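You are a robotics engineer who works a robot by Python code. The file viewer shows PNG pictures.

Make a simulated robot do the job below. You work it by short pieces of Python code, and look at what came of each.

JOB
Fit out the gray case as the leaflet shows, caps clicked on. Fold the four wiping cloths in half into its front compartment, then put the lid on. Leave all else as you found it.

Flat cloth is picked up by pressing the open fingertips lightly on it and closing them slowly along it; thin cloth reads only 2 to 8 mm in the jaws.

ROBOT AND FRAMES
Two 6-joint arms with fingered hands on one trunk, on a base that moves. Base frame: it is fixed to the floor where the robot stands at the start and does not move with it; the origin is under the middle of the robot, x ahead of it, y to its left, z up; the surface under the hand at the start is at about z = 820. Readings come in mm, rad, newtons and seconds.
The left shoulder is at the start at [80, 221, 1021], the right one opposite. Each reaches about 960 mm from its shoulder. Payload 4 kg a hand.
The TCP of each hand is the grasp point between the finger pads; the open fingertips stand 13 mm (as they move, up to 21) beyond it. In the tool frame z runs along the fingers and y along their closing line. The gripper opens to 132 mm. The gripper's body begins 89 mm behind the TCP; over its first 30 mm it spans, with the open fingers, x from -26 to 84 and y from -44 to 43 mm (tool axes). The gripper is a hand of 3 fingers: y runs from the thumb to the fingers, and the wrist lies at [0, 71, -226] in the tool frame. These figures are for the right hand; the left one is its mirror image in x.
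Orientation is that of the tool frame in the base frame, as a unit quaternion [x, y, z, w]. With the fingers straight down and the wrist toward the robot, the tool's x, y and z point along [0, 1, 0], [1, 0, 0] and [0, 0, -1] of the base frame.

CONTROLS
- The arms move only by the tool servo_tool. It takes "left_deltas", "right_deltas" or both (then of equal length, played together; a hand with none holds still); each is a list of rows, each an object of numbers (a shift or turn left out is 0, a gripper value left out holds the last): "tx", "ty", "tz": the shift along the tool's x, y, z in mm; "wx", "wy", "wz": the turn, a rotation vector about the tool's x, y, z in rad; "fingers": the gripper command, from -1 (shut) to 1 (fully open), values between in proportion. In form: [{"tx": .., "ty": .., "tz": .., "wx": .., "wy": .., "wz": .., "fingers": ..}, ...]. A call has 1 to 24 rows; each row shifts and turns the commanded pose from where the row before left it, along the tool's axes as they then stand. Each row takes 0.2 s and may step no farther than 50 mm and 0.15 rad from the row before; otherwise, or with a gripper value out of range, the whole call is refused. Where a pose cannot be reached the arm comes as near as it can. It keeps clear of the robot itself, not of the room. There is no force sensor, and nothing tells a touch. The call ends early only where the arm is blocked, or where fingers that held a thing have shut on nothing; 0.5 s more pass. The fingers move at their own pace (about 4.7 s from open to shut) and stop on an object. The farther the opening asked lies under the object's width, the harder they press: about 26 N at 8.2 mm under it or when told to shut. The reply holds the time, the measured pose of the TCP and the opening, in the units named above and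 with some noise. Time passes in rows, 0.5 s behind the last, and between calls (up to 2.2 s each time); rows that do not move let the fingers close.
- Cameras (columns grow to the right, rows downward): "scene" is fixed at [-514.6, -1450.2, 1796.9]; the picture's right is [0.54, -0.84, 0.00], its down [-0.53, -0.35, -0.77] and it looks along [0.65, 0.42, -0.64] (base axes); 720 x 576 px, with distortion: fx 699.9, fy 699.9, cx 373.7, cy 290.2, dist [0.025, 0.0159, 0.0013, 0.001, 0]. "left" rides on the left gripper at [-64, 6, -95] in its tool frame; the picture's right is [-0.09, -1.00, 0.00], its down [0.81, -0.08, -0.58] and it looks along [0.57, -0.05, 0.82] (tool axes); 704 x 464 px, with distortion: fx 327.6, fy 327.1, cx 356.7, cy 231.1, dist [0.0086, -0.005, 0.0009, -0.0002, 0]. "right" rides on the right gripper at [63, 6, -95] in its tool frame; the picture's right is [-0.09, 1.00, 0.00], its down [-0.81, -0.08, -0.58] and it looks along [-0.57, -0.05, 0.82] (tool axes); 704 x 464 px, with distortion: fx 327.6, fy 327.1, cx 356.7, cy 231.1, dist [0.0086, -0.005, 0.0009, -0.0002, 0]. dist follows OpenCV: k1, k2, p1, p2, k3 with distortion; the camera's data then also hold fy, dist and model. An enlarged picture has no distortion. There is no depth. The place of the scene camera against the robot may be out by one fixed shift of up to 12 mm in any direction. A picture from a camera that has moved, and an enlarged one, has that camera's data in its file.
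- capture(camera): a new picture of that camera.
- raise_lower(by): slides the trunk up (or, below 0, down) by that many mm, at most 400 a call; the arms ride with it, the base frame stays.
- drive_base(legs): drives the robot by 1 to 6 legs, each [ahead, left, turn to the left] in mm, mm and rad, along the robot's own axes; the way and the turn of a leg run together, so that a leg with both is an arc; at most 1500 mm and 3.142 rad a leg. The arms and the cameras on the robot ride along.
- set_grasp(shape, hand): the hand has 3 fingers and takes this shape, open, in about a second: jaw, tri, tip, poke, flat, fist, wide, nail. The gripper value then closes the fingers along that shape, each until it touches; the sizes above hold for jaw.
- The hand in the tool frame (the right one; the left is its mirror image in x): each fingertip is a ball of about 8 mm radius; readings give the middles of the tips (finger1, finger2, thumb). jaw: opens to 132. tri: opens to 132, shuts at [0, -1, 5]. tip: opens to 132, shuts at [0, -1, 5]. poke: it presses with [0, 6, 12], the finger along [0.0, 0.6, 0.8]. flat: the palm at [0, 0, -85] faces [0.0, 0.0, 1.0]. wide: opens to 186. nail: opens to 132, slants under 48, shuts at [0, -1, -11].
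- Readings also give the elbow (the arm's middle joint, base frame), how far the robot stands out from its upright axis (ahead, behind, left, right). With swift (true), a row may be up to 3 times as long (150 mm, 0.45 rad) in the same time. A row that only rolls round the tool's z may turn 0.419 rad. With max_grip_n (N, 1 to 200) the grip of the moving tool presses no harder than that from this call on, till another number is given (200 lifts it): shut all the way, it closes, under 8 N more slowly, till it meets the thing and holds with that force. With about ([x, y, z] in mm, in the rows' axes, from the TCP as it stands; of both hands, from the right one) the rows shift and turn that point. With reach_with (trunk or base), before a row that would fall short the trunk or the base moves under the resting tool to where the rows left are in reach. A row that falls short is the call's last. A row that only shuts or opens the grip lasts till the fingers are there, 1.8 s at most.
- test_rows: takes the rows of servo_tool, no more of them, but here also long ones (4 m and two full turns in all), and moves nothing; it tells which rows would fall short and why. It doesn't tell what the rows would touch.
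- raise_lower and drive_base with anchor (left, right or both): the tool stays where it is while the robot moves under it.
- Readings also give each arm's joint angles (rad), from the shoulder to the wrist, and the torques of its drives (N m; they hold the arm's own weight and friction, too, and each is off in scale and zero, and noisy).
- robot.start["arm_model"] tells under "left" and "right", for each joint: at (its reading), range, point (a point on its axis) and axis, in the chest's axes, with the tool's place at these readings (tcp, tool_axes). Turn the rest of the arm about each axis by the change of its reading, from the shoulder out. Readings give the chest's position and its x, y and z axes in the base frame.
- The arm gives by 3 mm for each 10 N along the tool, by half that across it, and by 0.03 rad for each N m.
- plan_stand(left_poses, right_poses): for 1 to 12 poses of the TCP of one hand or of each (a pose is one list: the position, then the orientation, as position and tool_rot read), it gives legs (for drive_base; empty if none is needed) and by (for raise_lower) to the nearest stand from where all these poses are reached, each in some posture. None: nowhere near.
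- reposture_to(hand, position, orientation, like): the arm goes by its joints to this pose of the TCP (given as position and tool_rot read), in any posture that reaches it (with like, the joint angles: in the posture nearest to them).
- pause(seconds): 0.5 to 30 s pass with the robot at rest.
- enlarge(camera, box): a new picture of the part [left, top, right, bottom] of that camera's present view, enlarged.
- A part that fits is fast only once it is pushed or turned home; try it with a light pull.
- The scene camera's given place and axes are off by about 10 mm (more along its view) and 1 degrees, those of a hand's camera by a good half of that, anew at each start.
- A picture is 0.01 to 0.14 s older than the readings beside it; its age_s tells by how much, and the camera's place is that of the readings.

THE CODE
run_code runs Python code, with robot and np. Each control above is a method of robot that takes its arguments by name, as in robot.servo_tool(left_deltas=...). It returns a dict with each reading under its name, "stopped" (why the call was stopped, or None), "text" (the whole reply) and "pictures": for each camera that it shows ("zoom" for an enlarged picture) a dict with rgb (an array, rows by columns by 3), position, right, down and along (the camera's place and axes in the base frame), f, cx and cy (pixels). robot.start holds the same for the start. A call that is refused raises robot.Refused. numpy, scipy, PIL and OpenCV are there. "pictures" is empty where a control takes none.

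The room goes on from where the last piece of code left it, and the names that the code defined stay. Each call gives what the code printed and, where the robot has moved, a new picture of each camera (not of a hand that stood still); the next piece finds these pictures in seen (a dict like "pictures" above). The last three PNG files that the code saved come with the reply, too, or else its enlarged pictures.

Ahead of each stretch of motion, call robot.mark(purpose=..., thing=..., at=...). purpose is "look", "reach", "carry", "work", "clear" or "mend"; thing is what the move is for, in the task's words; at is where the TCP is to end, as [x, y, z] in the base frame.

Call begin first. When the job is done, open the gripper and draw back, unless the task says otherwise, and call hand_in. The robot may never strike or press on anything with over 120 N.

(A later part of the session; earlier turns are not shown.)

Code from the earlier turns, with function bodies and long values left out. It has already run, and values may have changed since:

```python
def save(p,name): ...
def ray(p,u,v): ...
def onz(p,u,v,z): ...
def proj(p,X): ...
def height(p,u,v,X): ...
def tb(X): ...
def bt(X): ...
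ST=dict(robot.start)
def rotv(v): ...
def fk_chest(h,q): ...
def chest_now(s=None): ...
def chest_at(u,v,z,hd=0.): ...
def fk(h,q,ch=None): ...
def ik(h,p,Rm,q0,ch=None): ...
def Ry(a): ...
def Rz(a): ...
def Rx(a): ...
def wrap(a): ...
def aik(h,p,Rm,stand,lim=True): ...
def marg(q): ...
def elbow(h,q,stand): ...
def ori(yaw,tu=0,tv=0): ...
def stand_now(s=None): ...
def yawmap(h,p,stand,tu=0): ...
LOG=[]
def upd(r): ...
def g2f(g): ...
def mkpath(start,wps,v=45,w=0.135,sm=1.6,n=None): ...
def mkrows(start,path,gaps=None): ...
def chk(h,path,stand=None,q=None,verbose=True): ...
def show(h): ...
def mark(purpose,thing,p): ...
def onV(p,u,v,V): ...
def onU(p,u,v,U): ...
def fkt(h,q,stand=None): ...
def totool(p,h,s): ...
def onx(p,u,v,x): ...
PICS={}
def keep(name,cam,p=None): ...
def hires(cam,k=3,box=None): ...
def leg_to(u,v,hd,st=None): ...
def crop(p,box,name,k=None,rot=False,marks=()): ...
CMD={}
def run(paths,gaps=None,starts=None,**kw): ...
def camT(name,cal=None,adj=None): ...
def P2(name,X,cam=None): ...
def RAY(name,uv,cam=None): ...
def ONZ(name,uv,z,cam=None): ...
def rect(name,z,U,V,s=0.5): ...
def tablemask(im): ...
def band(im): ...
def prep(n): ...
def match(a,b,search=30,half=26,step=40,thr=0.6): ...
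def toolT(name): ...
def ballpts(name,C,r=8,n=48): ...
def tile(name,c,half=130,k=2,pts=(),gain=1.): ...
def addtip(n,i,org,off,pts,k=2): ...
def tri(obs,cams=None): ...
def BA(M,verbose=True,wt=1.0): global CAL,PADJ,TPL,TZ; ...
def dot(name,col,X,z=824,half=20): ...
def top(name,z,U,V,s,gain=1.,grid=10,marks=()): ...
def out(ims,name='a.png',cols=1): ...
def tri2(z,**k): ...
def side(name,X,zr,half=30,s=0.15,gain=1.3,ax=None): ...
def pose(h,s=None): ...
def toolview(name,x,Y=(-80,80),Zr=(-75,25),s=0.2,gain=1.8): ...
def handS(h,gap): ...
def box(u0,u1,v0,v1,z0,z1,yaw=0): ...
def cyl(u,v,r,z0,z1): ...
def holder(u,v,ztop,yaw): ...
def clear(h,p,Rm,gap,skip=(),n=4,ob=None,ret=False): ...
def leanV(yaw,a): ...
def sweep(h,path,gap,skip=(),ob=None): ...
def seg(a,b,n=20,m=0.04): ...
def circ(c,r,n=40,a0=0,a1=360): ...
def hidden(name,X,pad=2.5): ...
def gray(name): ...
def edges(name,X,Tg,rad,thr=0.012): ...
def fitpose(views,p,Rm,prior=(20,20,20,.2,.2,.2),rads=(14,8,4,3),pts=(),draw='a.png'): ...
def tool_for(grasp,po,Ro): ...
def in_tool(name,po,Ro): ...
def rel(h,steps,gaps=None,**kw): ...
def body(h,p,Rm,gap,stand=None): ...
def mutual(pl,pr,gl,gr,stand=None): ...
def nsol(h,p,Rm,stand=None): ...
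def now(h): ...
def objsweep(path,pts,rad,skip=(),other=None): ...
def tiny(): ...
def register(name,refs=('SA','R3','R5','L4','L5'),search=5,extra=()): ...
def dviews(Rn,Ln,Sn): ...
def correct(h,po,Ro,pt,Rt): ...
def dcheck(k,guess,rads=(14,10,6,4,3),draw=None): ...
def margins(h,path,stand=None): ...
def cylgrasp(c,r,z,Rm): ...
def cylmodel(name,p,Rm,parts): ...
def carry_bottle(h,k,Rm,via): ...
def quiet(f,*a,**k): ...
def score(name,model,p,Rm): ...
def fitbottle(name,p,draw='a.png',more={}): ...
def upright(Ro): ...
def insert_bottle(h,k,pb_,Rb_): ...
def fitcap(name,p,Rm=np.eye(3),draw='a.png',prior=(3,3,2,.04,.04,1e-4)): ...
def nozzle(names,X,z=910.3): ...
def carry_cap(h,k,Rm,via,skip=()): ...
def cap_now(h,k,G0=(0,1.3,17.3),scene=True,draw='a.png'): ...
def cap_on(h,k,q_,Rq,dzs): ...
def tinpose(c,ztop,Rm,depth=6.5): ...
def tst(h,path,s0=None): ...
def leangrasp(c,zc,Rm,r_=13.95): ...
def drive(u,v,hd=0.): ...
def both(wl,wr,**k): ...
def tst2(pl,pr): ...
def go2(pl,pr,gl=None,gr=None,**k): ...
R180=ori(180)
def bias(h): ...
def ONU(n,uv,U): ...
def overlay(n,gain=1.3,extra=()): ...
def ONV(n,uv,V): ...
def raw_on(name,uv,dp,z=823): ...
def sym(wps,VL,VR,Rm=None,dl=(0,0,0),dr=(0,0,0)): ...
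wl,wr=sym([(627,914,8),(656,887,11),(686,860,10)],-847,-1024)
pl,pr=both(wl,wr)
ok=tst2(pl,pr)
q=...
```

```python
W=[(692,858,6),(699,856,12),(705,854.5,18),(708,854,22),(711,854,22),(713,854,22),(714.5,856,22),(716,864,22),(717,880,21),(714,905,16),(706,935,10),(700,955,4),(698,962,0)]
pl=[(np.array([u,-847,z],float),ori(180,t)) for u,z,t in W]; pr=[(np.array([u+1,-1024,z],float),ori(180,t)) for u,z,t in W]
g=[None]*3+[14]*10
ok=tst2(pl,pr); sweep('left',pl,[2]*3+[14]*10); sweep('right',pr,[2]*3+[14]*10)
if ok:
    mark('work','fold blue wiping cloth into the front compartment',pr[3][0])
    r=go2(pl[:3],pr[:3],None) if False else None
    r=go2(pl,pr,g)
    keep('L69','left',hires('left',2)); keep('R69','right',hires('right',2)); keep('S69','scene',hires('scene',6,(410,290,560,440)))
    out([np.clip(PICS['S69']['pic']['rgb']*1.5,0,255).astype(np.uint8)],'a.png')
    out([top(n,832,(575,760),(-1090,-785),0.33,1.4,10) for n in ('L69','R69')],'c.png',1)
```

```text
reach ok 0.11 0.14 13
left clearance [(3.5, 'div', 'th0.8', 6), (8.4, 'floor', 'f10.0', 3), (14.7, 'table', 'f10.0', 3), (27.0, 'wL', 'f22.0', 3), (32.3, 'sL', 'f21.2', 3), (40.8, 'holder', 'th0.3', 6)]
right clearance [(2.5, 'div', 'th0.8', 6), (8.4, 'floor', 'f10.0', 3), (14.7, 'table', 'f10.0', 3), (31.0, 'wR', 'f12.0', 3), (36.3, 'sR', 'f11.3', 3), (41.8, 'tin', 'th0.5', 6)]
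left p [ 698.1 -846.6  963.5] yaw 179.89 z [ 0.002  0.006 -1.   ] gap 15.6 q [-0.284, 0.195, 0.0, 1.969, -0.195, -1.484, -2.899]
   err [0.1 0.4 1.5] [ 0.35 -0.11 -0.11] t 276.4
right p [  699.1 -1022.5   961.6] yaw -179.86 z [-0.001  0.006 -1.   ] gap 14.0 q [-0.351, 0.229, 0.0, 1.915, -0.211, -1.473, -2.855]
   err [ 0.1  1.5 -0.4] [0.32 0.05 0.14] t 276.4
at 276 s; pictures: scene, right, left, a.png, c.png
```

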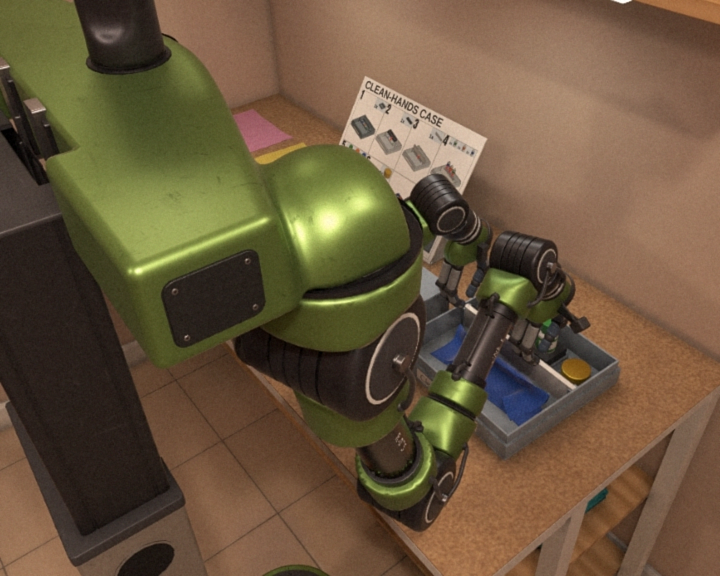

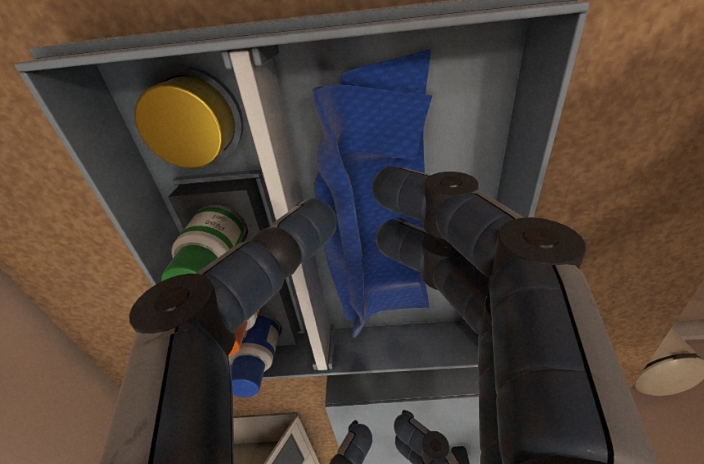

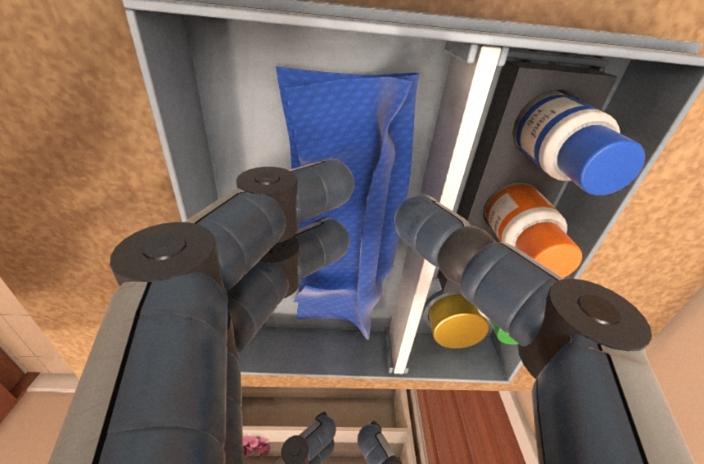

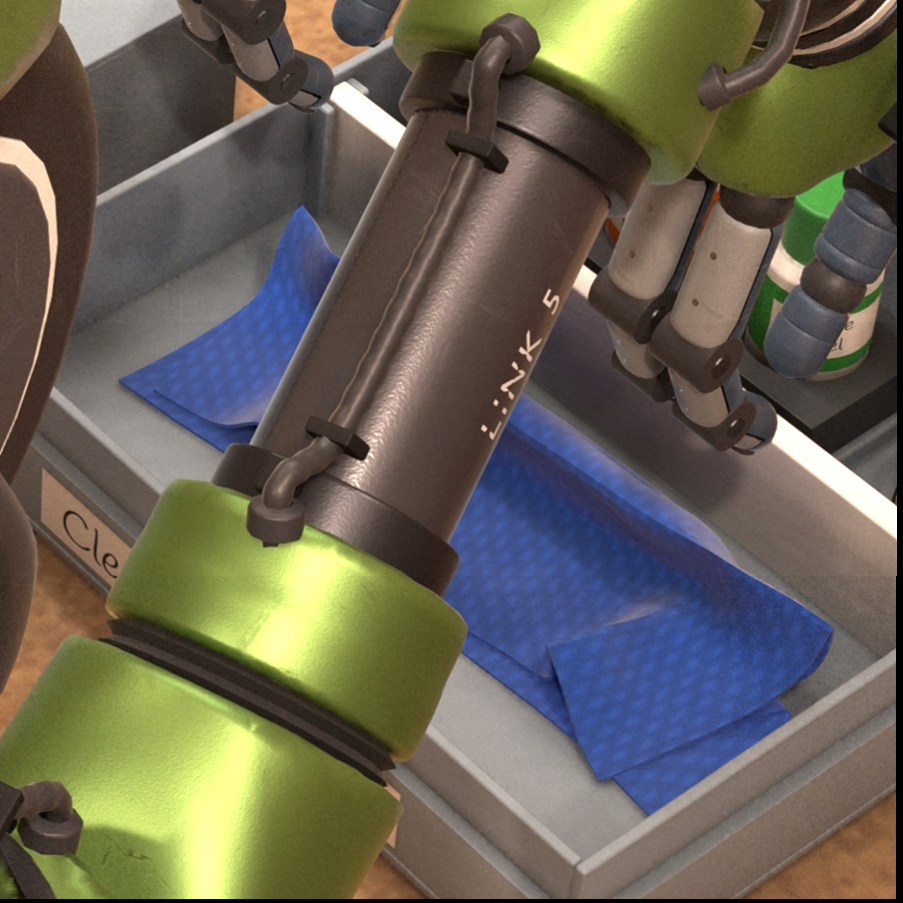

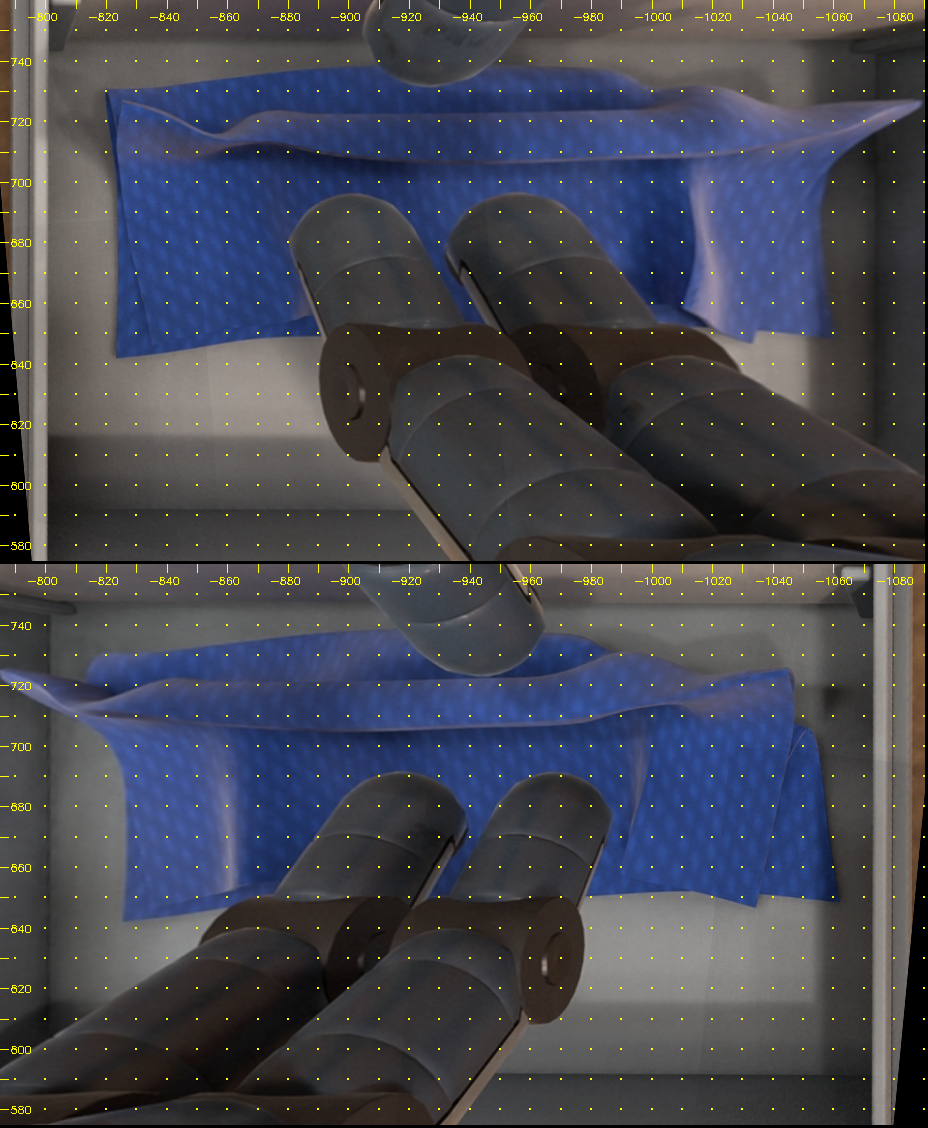

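```python
keep('L70','left',hires('left',5,(260,50,440,200))); keep('R70','right',hires('right',5,(290,35,470,185)))
out([top('L70',831,(630,750),(-920,-810),0.13,1.7,10),top('R70',831,(630,750),(-1075,-965),0.13,2.3,10)],'a.png',2)
print('ridge L end',tri([('S69',(302,207)),('L69',(820,156))]),'R end',tri([('S69',(833,635)),('R69',(630,178))]))
```

```text
ridge L end (array([ 721.171, -818.932,  857.061]), [array([-0.841,  0.528, -0.243]), array([ 0.126, -0.079,  0.036])]) R end (array([  720.291, -1050.688,   858.062]), [array([-0.372,  0.74 ,  0.095]), array([ 0.056, -0.111, -0.014])])
at 276 s; pictures: a.png
```

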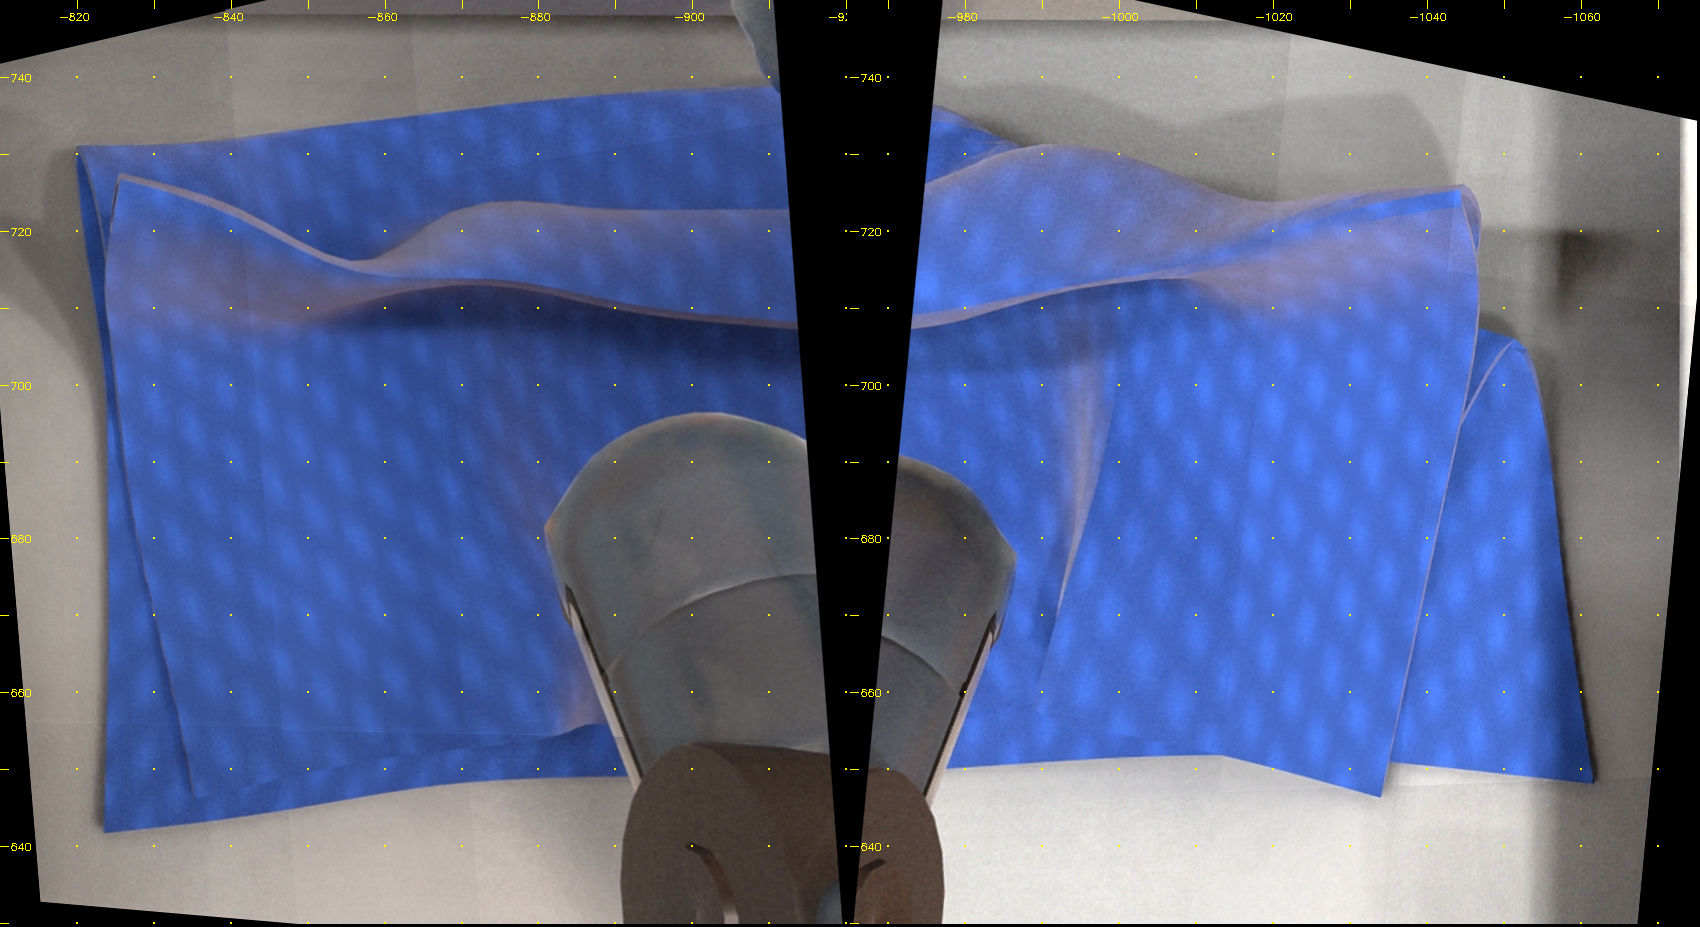

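```python
W=[(701,948,4),(706,920,11),(711,892,18),(713,872,22),(713,860,22),(713,853.5,22)]
pl=[(np.array([u,-850,z],float),ori(180,t)) for u,z,t in W]; pr=[(np.array([u,-1023,z],float),ori(180,t)) for u,z,t in W]
ok=tst2(pl,pr); sweep('left',pl,16); sweep('right',pr,16)
if ok:
    mark('mend','blue wiping cloth',pr[-1][0])
    r=go2(pl,pr,[17]*6)
```

```text
reach ok 0.13 0.17 6
left clearance [(3.7, 'div', 'th1.0', 5), (7.6, 'floor', 'f10.0', 5), (13.9, 'table', 'f10.0', 5), (30.0, 'wL', 'f22.0', 5), (35.2, 'sL', 'f21.3', 5), (41.0, 'holder', 'th0.3', 5)]
right clearance [(3.7, 'div', 'th1.0', 5), (7.6, 'floor', 'f10.0', 5), (13.9, 'table', 'f10.0', 5), (32.0, 'wR', 'f12.0', 5), (37.2, 'sR', 'f11.3', 5), (43.1, 'tin', 'th0.5', 5)]
left p [ 713.3 -849.1  854.8] yaw 179.64 z [ 0.377  0.002 -0.926] gap 17.3 q [-0.34, -0.068, 0.0, 1.817, -0.468, -0.744, -2.621]
   err [0.3 0.9 1.3] [ 0.21 -0.13 -0.28] t 278.0
right p [  713.5 -1021.3   853.3] yaw -179.69 z [ 0.372  0.007 -0.928] gap 16.2 q [-0.41, -0.026, 0.0, 1.772, -0.503, -0.761, -2.569]
   err [ 0.5  1.7 -0.2] [0.27 0.15 0.42] t 278.0
at 278 s; pictures: scene, right, left
```

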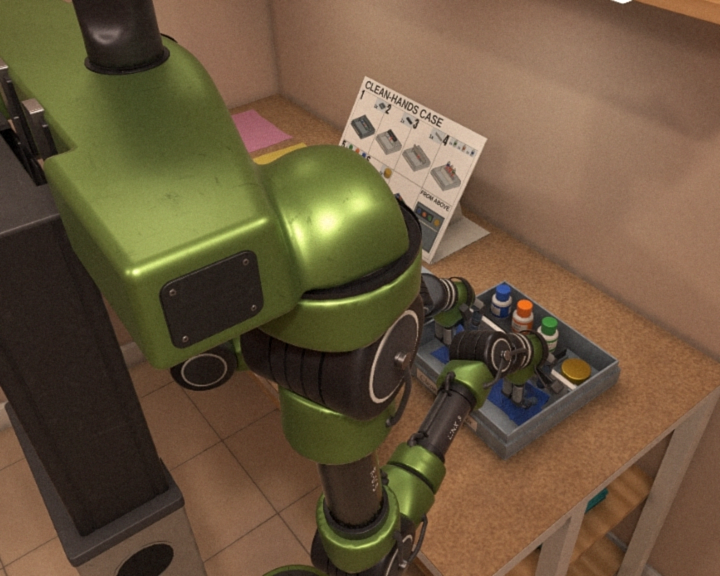

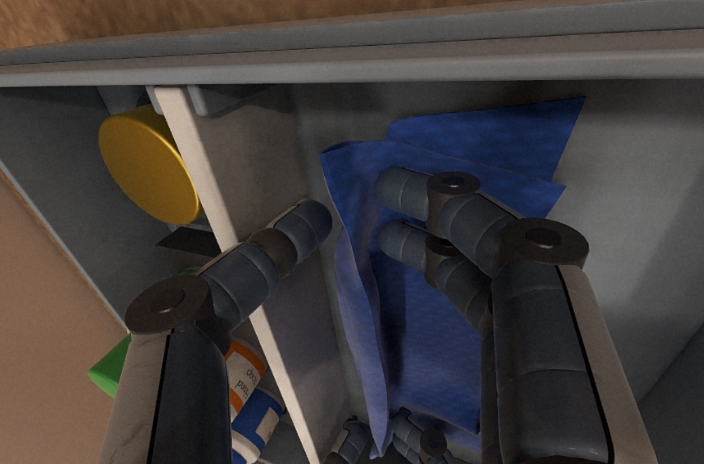

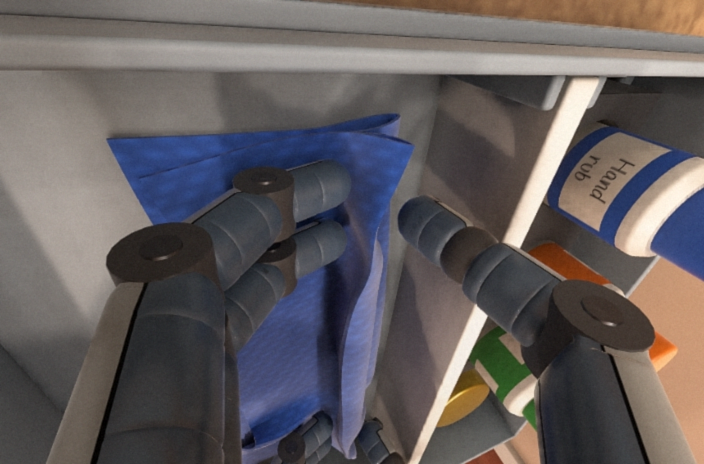

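```python
W=[(714,851.5,22),(715,850.5,22),(715,850.5,22),(715,850.5,22)]
pl=[(np.array([u,-850,z-0.5],float),ori(180,t)) for u,z,t in W]; pr=[(np.array([u,-1023,z],float),ori(180,t)) for u,z,t in W]
r=go2(pl,pr,[0]*4,max_grip_n=8)
print(ST['left_fingertips'],ST['right_fingertips'])
wl,wr=sym([(712,866,7,19),(700,905,14,8),(696,928,12,0)],-849,-1024)
pl,pr=both(wl,wr)
if not r.get('stopped') and tst2(pl,pr):
    sweep('left',pl,4); 
    r=go2(pl,pr,None)
    keep('L71','left',hires('left',2)); keep('R71','right',hires('right',2)); keep('S71','scene',hires('scene',6,(410,290,560,440)))
    out([np.clip(PICS['S71']['pic']['rgb']*1.5,0,255).astype(np.uint8)],'a.png')
    out([top(n,830,(575,760),(-1090,-785),0.33,1.4,10) for n in ('L71','R71')],'c.png',1)
```

```text
left p [ 714.7 -849.1  851.3] yaw 179.71 z [ 0.377  0.002 -0.926] gap 0.0 q [-0.339, -0.065, 0.0, 1.803, -0.471, -0.735, -2.616]
   err [-0.3  0.9  1.3] [ 0.19 -0.15 -0.21] t 279.4
right p [  715.1 -1020.9   850.4] yaw -179.69 z [ 0.372  0.007 -0.928] gap 0.0 q [-0.408, -0.023, 0.0, 1.759, -0.506, -0.754, -2.564]
   err [ 0.1  2.1 -0.1] [0.27 0.15 0.42] t 279.4
[[-11.2, 5.8, 7.2], [11.9, 5.3, 6.9], [0.2, -8.7, 5.9]] [[12.0, 6.1, 6.8], [-11.9, 5.8, 7.6], [-0.2, -6.4, 6.3]]
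reach ok 0.13 0.17 9
left clearance [(5.4, 'div', 'th1.2', 0), (8.5, 'floor', 'f10.0', 0), (14.8, 'table', 'f10.0', 0), (29.7, 'wL', 'f22.0', 1), (35.0, 'sL', 'f21.3', 0), (43.3, 'holder', 'th0.7', 0)]
left p [ 695.6 -848.5  929.6] yaw 179.73 z [ 0.003  0.005 -1.   ] gap 0.0 q [-0.29, 0.152, 0.0, 1.915, -0.199, -1.391, -2.878]
   err [-0.4  0.5  1.6] [ 0.28 -0.2  -0.27] t 281.8
right p [  696.1 -1022.3   928.3] yaw -179.54 z [ 0.007  0.003 -1.   ] gap 0.0 q [-0.356, 0.183, 0.0, 1.869, -0.218, -1.377, -2.838]
   err [0.1 1.7 0.3] [ 0.15 -0.39  0.46] t 281.8
at 282 s; pictures: scene, right, left, a.png, c.png
```

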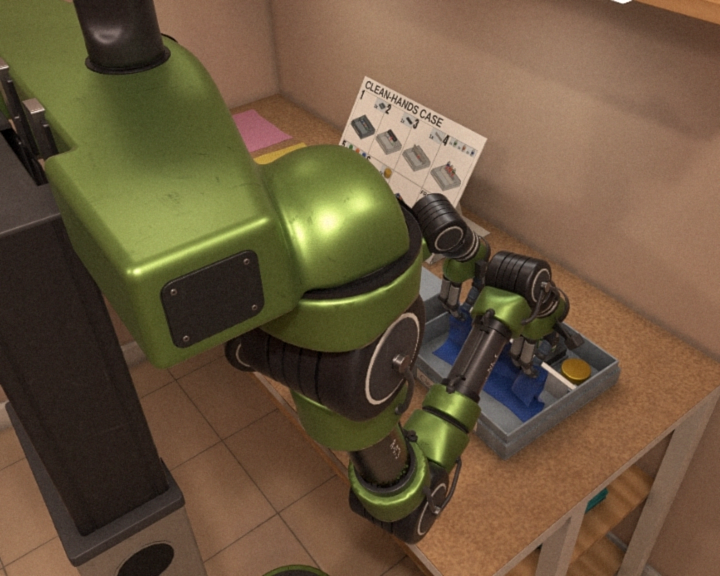

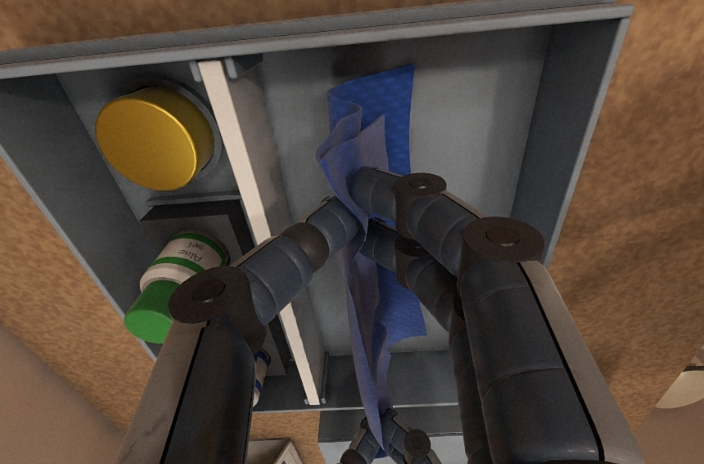

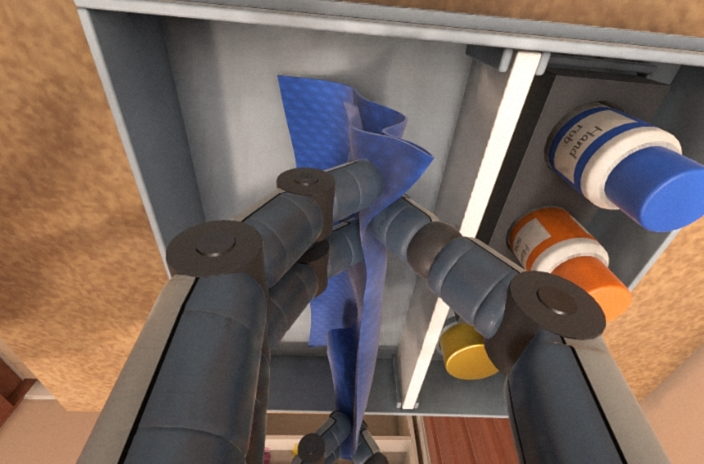

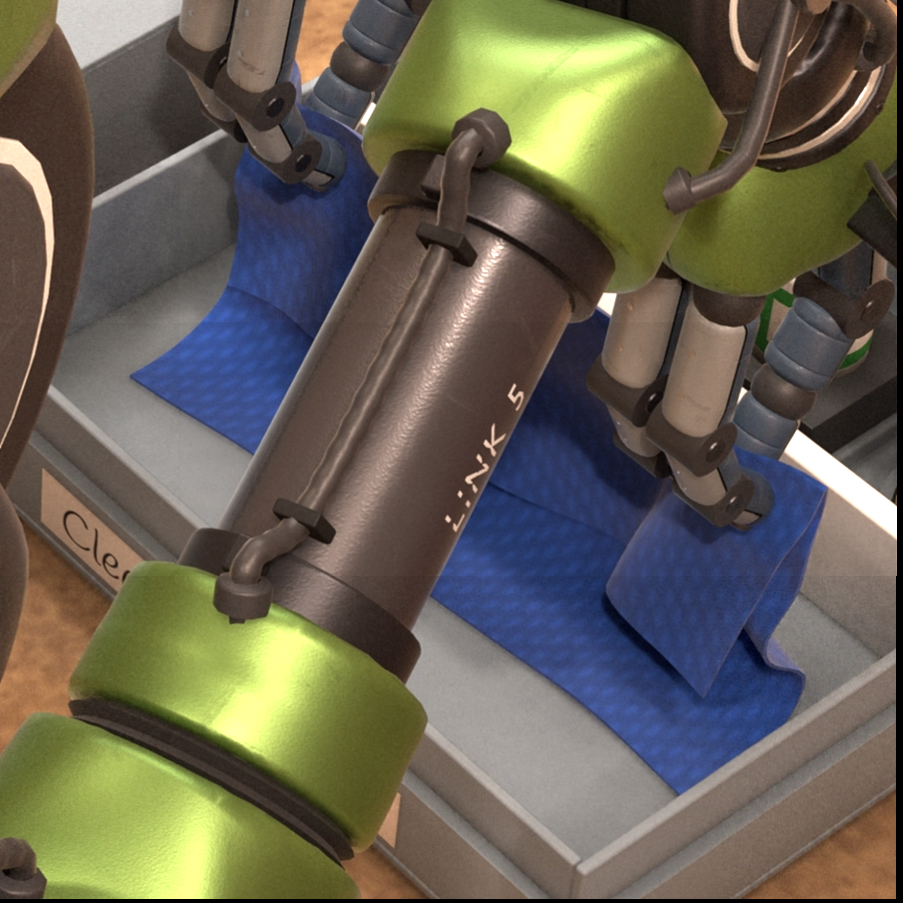

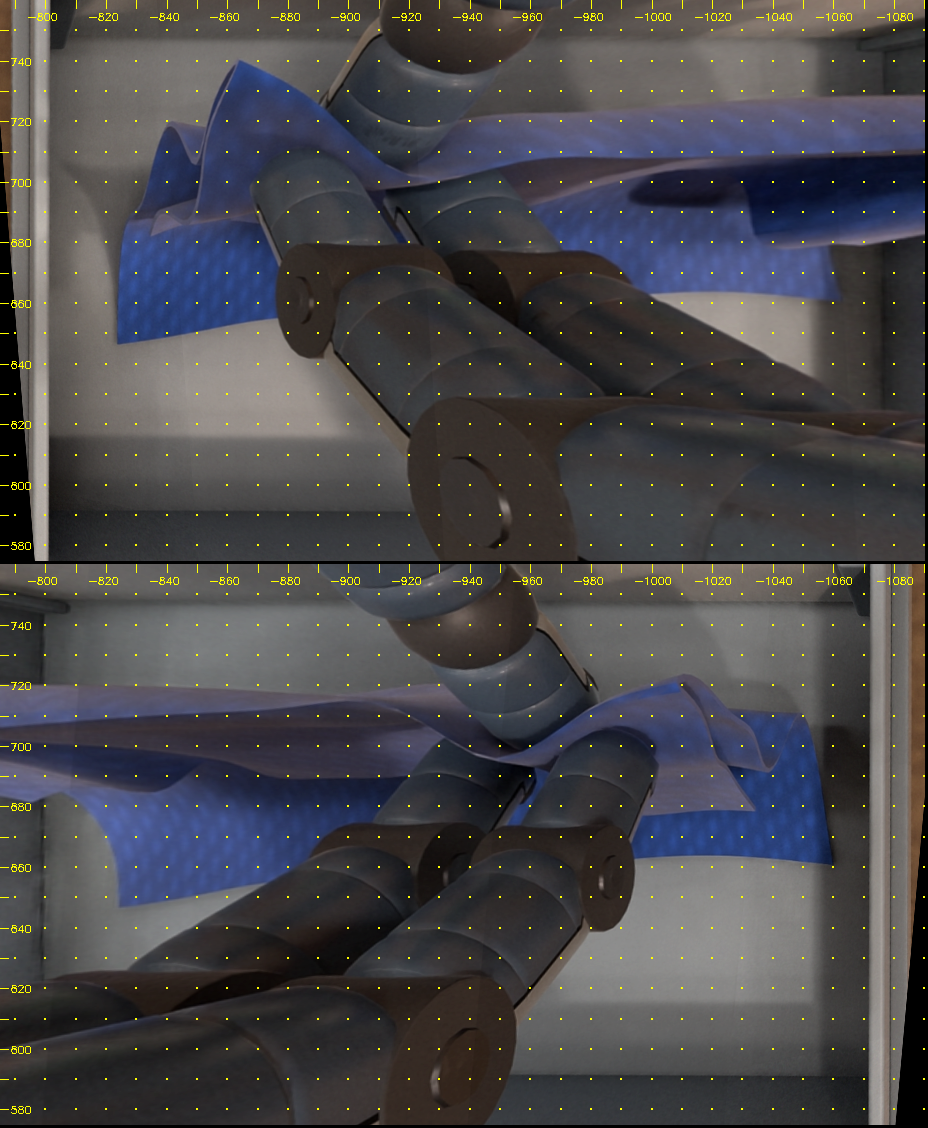

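```python
wl,wr=sym([(650,972,18),(598,994,16),(598,982,8),(655,921,14),(692,911,11),(704,896,10,4),(716,880,9,14)],-849,-1024)
pl,pr=both(wl,wr)
ok=tst2(pl,pr); sweep('left',pl,14); sweep('right',pr,14)
if ok:
    mark('mend','blue wiping cloth',pr[-1][0])
    r=go2(pl,pr,None)
    keep('L72','left',hires('left',2)); keep('R72','right',hires('right',2)); keep('S72','scene',hires('scene',6,(410,290,560,440)))
    out([np.clip(PICS['S72']['pic']['rgb']*1.5,0,255).astype(np.uint8)],'a.png')
    out([top(n,830,(575,760),(-1090,-785),0.33,1.4,10) for n in ('L72','R72')],'c.png',1)
```

```text
reach ok 0.13 0.16 24
left clearance [(6.2, 'div', 'th0.2', 23), (30.7, 'wL', 'f20.7', 23), (36.2, 'floor', 'f10.0', 23), (36.8, 'sL', 'f20.0', 23), (40.2, 'bbn', 'th1.8', 23), (42.3, 'bb', 'th1.2', 23)]
right clearance [(6.2, 'div', 'th0.2', 23), (32.7, 'wR', 'f10.7', 23), (36.2, 'floor', 'f10.0', 23), (38.7, 'sR', 'f10.0', 23), (42.5, 'table', 'f10.0', 23), (46.8, 'tin', 'th0.0', 23)]
left p [ 716.5 -848.6  881.4] yaw 179.64 z [ 0.242  0.001 -0.97 ] gap 0.0 q [-0.311, 0.023, 0.0, 1.854, -0.314, -0.983, -2.773]
   err [0.5 0.4 1.4] [ 0.13  0.01 -0.33] t 287.3
right p [  716.5 -1021.8   879.8] yaw -179.69 z [ 0.237  0.003 -0.971] gap 0.0 q [-0.382, 0.061, 0.0, 1.806, -0.347, -0.988, -2.724]
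   err [ 0.5  2.2 -0.2] [0.09 0.26 0.33] t 287.3
at 287 s; pictures: scene, right, left, a.png, c.png
```

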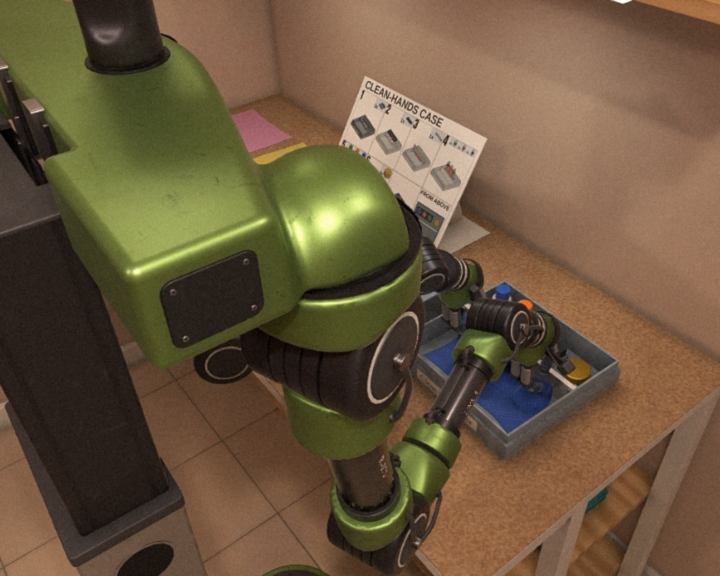

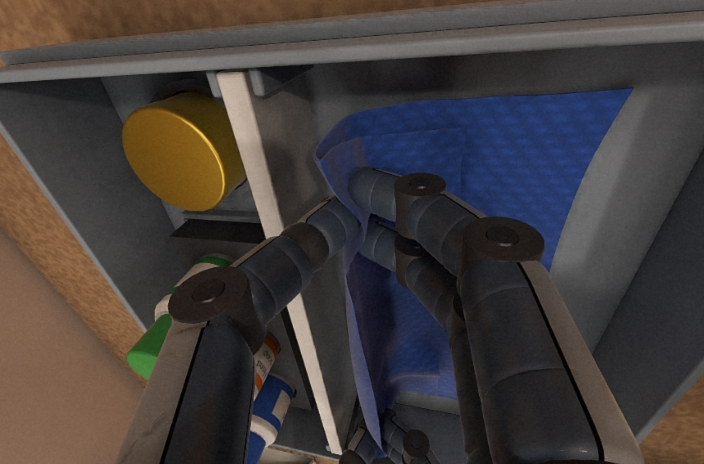

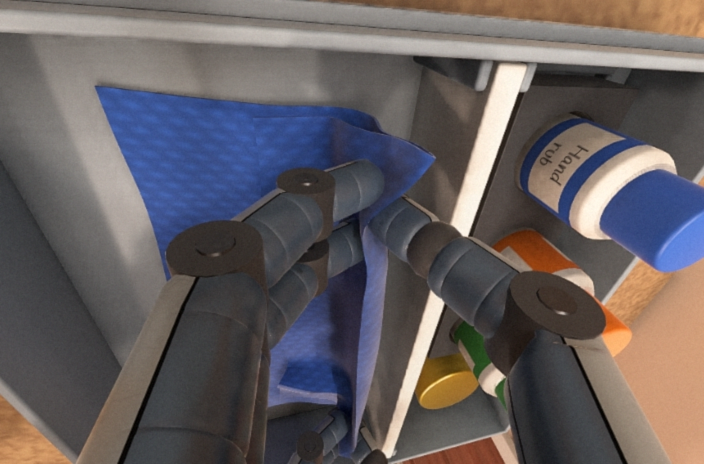

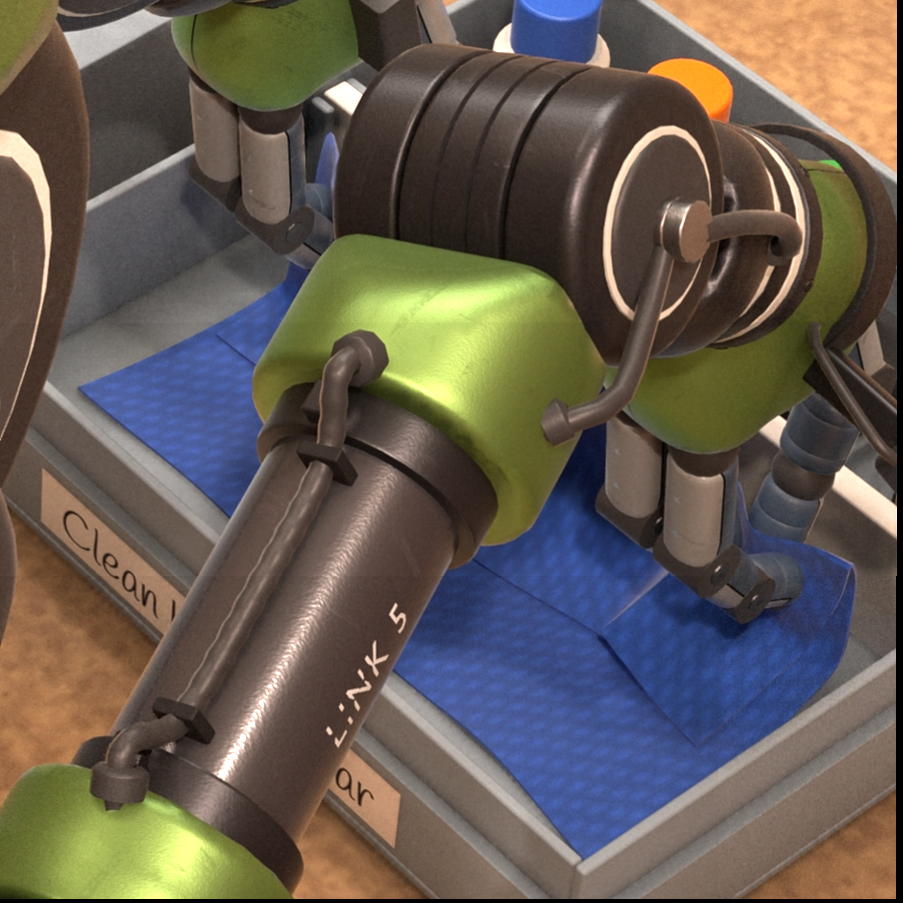

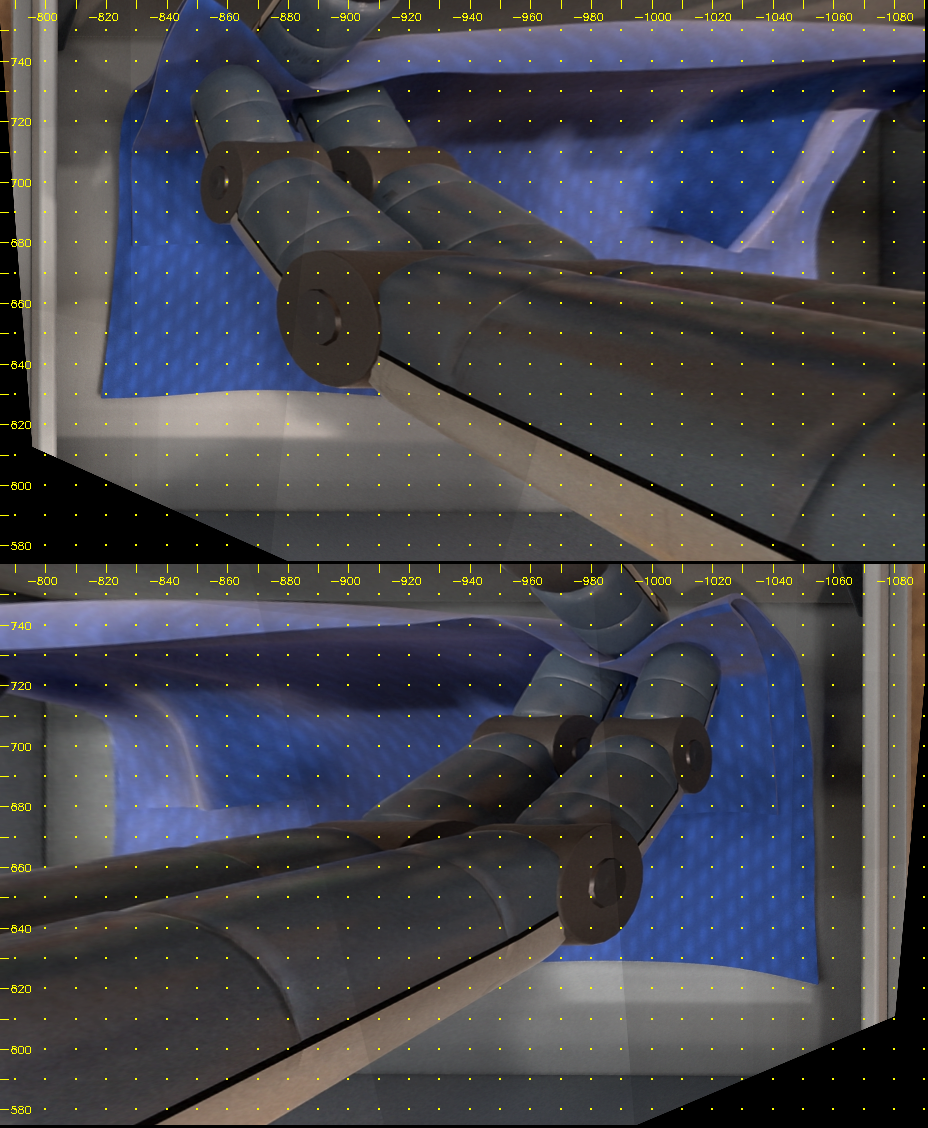

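```python
for r_ in LOG[-30:]:
    try:
        if r_['left_finger_gap']>12 and 'left_fingertips' in r_: print('L',r_['time'],r_['left_finger_gap'],[p[2] for p in r_['left_fingertips']],round(r_['left_position'][2],1))
        if r_['right_finger_gap']>12 and 'right_fingertips' in r_: print('   R',r_['time'],r_['right_finger_gap'],[p[2] for p in r_['right_fingertips']],round(r_['right_position'][2],1))
    except Exception as e: pass
W=[(717,881,14),(718,883,14),(718,887,14),(717,897,12),(708,908,8),(690,908,3),(670,897,0),(656,878,-1),(651,860,-1),(650,851,-1)]
pl=[(np.array([u,-849,z],float),ori(180,t)) for u,z,t in W]; pr=[(np.array([u-1,-1026,z],float),ori(180,t)) for u,z,t in W]
ok=tst2(pl,pr); G=[8,14,20]+[26]*7; sweep('left',pl,G); sweep('right',pr,G)
print(clear('right',np.array([649,-1026,841.]),ori(180,-1),26,('floor','table'),2))
if ok:
    mark('reach','edge of the blue wiping cloth',pr[-1][0])
    r=go2(pl,pr,[26]*10)
    print(ST['left_fingertips'],ST['right_fingertips'])
    keep('L73','left',hires('left',3,(200,40,520,330))); keep('R73','right',hires('right',3,(200,40,520,330)))
    out([top('L73',829.5,(600,720),(-900,-805),0.13,1.5,10),top('R73',829.5,(600,720),(-1070,-975),0.13,2.,10)],'a.png',2)
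```

```text
L 206.3 79.6 [5.1, 3.8, 3.7] 848.5
   R 206.3 79.9 [5.2, 6.3, 3.5] 848.2
L 210.6 53.9 [4.9, 4.8, 4.3] 835.1
   R 210.6 53.3 [5.8, 5.3, 4.0] 835.4
L 212.3 23.3 [3.8, 3.6, 3.0] 834.4
   R 212.3 20.6 [3.1, 3.8, 2.9] 834.8
   R 237.3 15.6 [4.1, 4.5, 4.3] 843.0
L 256.3 17.9 [5.6, 5.5, 3.8] 935.4
L 261.8 19.4 [4.6, 5.0, 4.3] 847.5
L 276.4 15.6 [4.8, 6.2, 3.9] 963.5
   R 276.4 14.0 [5.2, 5.3, 4.2] 961.6
L 278.0 17.3 [4.7, 4.7, 4.2] 854.8
   R 278.0 16.2 [5.0, 4.7, 4.3] 853.3
reach ok 0.16 0.19 10
left clearance [(5.3, 'div', 'th0.0', 1), (9.6, 'wF', 'f11.7', 9), (10.3, 'floor', 'th0.0', 9), (16.6, 'table', 'th0.0', 9), (21.1, 'sF', 'f11.0', 9), (29.8, 'wL', 'f21.5', 9)]
right clearance [(6.2, 'div', 'th0.0', 2), (8.7, 'wF', 'f11.7', 9), (10.3, 'floor', 'th0.0', 9), (16.6, 'table', 'th0.0', 9), (20.1, 'sF', 'f11.0', 9), (29.8, 'wR', 'f11.5', 9)]
[(5.3, 'wF', 'f12.0'), (16.6, 'sF', 'f11.3')]
left p [ 650.2 -848.3  852.3] yaw 179.73 z [-0.011  0.005 -1.   ] gap 26.3 q [-0.323, -0.005, 0.0, 1.873, -0.227, -1.216, -2.805]
   err [0.2 0.7 1.3] [ 0.3  -0.37 -0.28] t 289.9
right p [  649.  -1024.3   850.4] yaw -179.79 z [-0.018  0.003 -1.   ] gap 25.9 q [-0.387, 0.03, 0.0, 1.829, -0.243, -1.218, -2.765]
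   err [-0.   1.7 -0.6] [0.16 0.01 0.2 ] t 289.9
[[-12.0, 21.3, 5.0], [11.9, 20.7, 5.0], [0.4, -22.9, 3.3]] [[12.0, 21.2, 5.7], [-11.7, 19.7, 4.8], [0.0, -21.9, 4.0]]
at 290 s; pictures: scene, right, left, a.png
```

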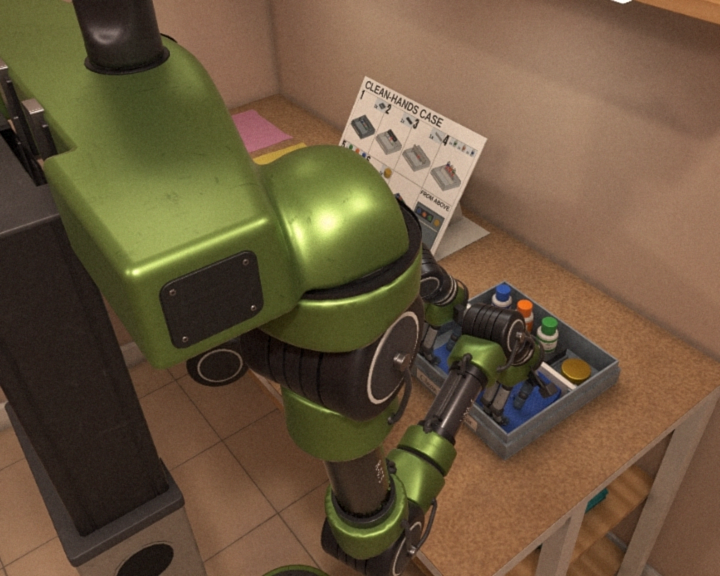

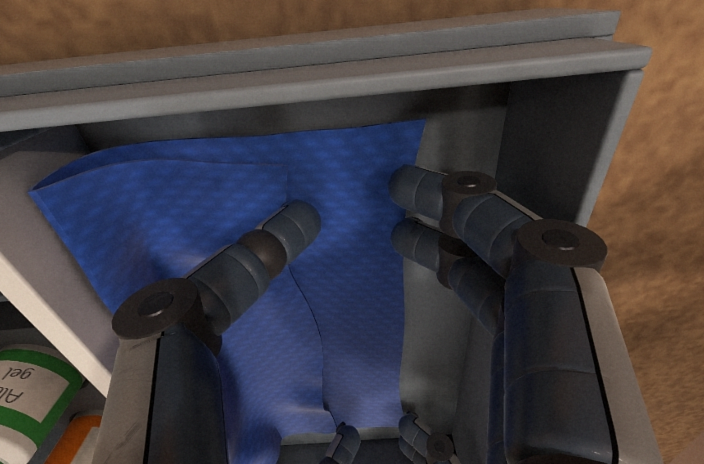

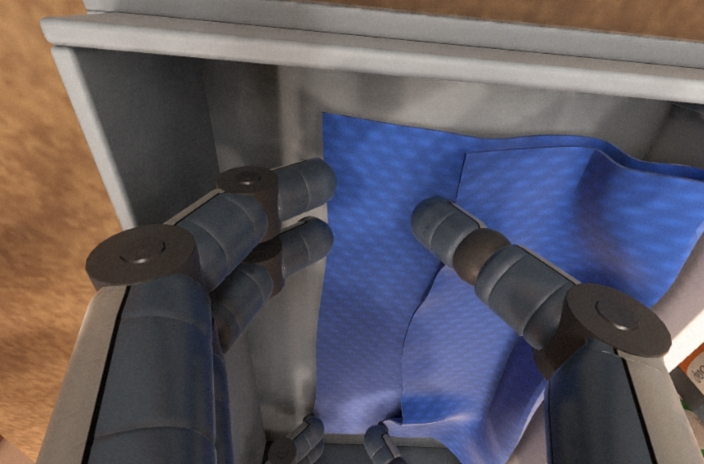

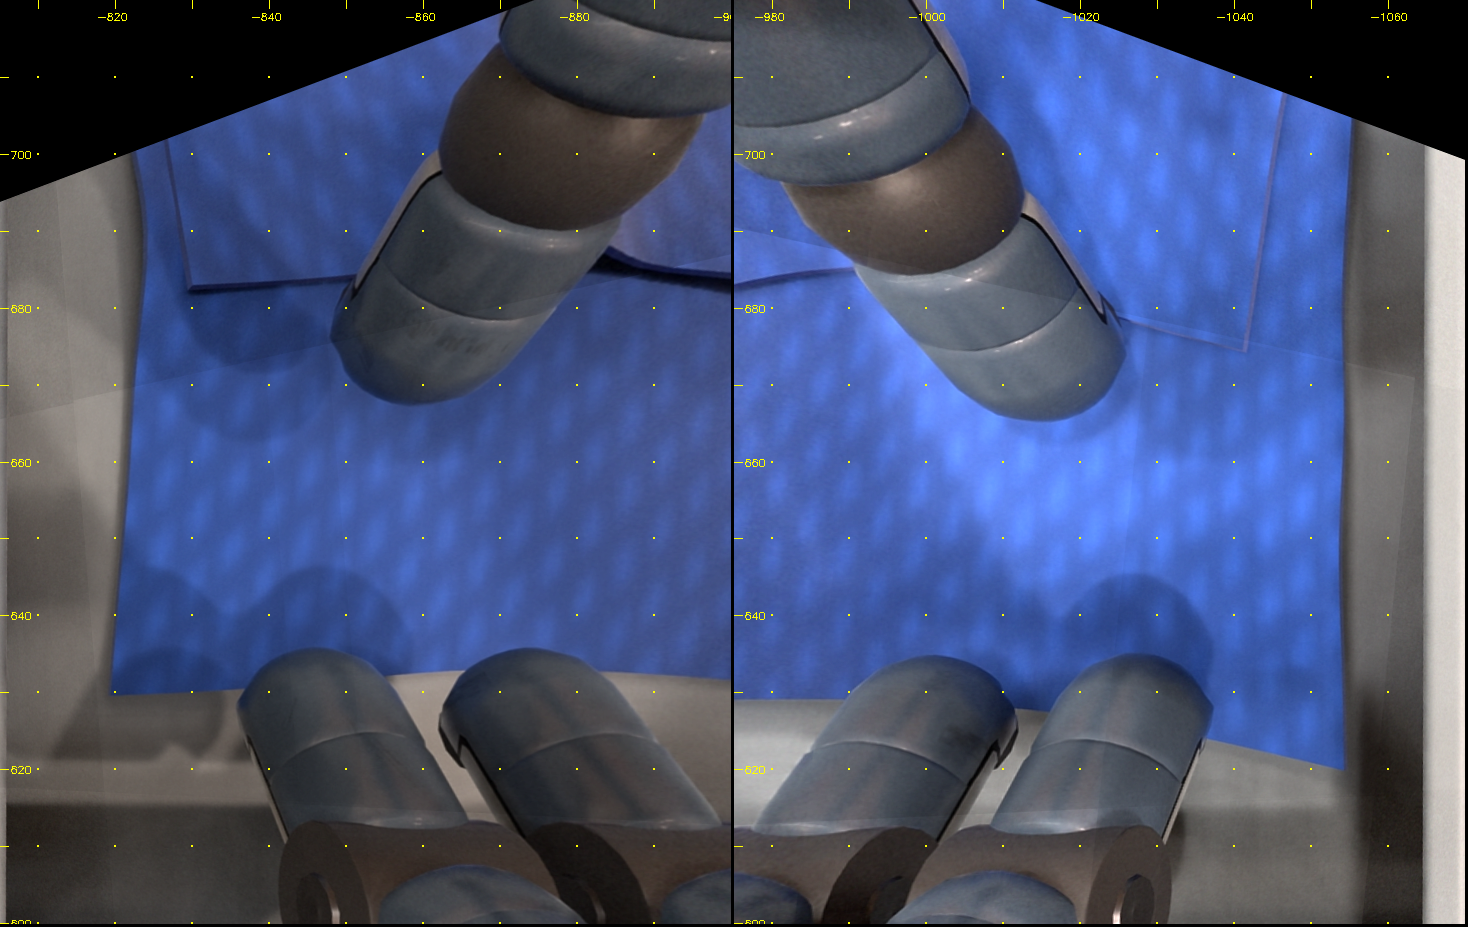

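```python
def gather(cl,cr,g0,yl=180,yr=180,grip=15,t0=-2.3):
    """cl,cr: commanded pressing positions; hands hover above"""
    sl,sr=CMD['left'][0],CMD['right'][0]
    def one(s,c,y):
        P=[(np.r_[c[:2],c[2]+7],ori(y,t0)),(np.r_[c[:2],c[2]+3],ori(y,t0)),(np.array(c,float),ori(y,t0))]
        G=[g0]*3; n=int(np.ceil(g0/5.))+2
        for i in range(1,n+1):
            g=max(g0-5*i,0); t=t0*min((g0+17)/(g+17),1.8)
            P.append((np.array(c,float)+[0,0,0.004*i],ori(y,t))); G.append(0)
        return P,G
    pl,G=one(sl,np.array(cl,float),yl); pr,_=one(sr,np.array(cr,float),yr)
    return pl,pr,G
pl,pr,G=gather([652,-849,837.8],[649,-1026,839.6],26)
sweep('left',pl,[26,26,26,21,16,11,6,2,2,2,2],('floor','table')); sweep('right',pr,[26,26,26,21,16,11,6,2,2,2,2],('floor','table'))
r=go2(pl,pr,G,max_grip_n=15)
print(ST['left_fingertips'],ST['right_fingertips'])
keep('L74','left',hires('left',4,(270,80,450,300))); keep('R74','right',hires('right',4,(270,80,450,300)))
out([np.clip(PICS['L74']['pic']['rgb']*1.5,0,255).astype(np.uint8),np.clip(PICS['R74']['pic']['rgb']*2.,0,255).astype(np.uint8)],'a.png',2)
```

```text
left clearance [(8.4, 'wF', 'f12.0', 2), (19.3, 'sF', 'f11.5', 2), (29.2, 'wL', 'f21.8', 2), (34.2, 'sL', 'f21.2', 7), (35.7, 'div', 'th2.0', 2), (40.0, 'lid', 'cam', 2)]
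right clearance [(6.1, 'wF', 'f12.0', 2), (17.0, 'sF', 'f11.3', 2), (29.3, 'wR', 'f11.8', 2), (34.3, 'sR', 'f11.2', 2), (38.9, 'div', 'th2.0', 2), (77.9, 'tin', 'th2.0', 2)]
left p [ 653.5 -848.7  842.6] yaw 179.96 z [-0.064  0.003 -0.998] gap 0.0 q [-0.309, 0.031, 0.0, 1.81, -0.202, -1.239, -2.817]
   err [1.5 0.3 4.7] [ 0.2  -0.49 -0.05] t 292.6
right p [  650.2 -1024.1   842.5] yaw -179.62 z [-0.065  0.009 -0.998] gap 0.0 q [-0.374, 0.058, 0.0, 1.778, -0.213, -1.239, -2.777]
   err [1.2 1.9 2.9] [ 0.53 -0.43  0.35] t 292.6
[[-12.2, 6.2, 6.5], [12.1, 3.1, 5.0], [-0.6, -6.7, 3.7]] [[11.9, 2.4, 5.0], [-11.6, 2.4, 5.0], [0.2, -2.0, 3.9]]
at 293 s; pictures: scene, right, left, a.png
```

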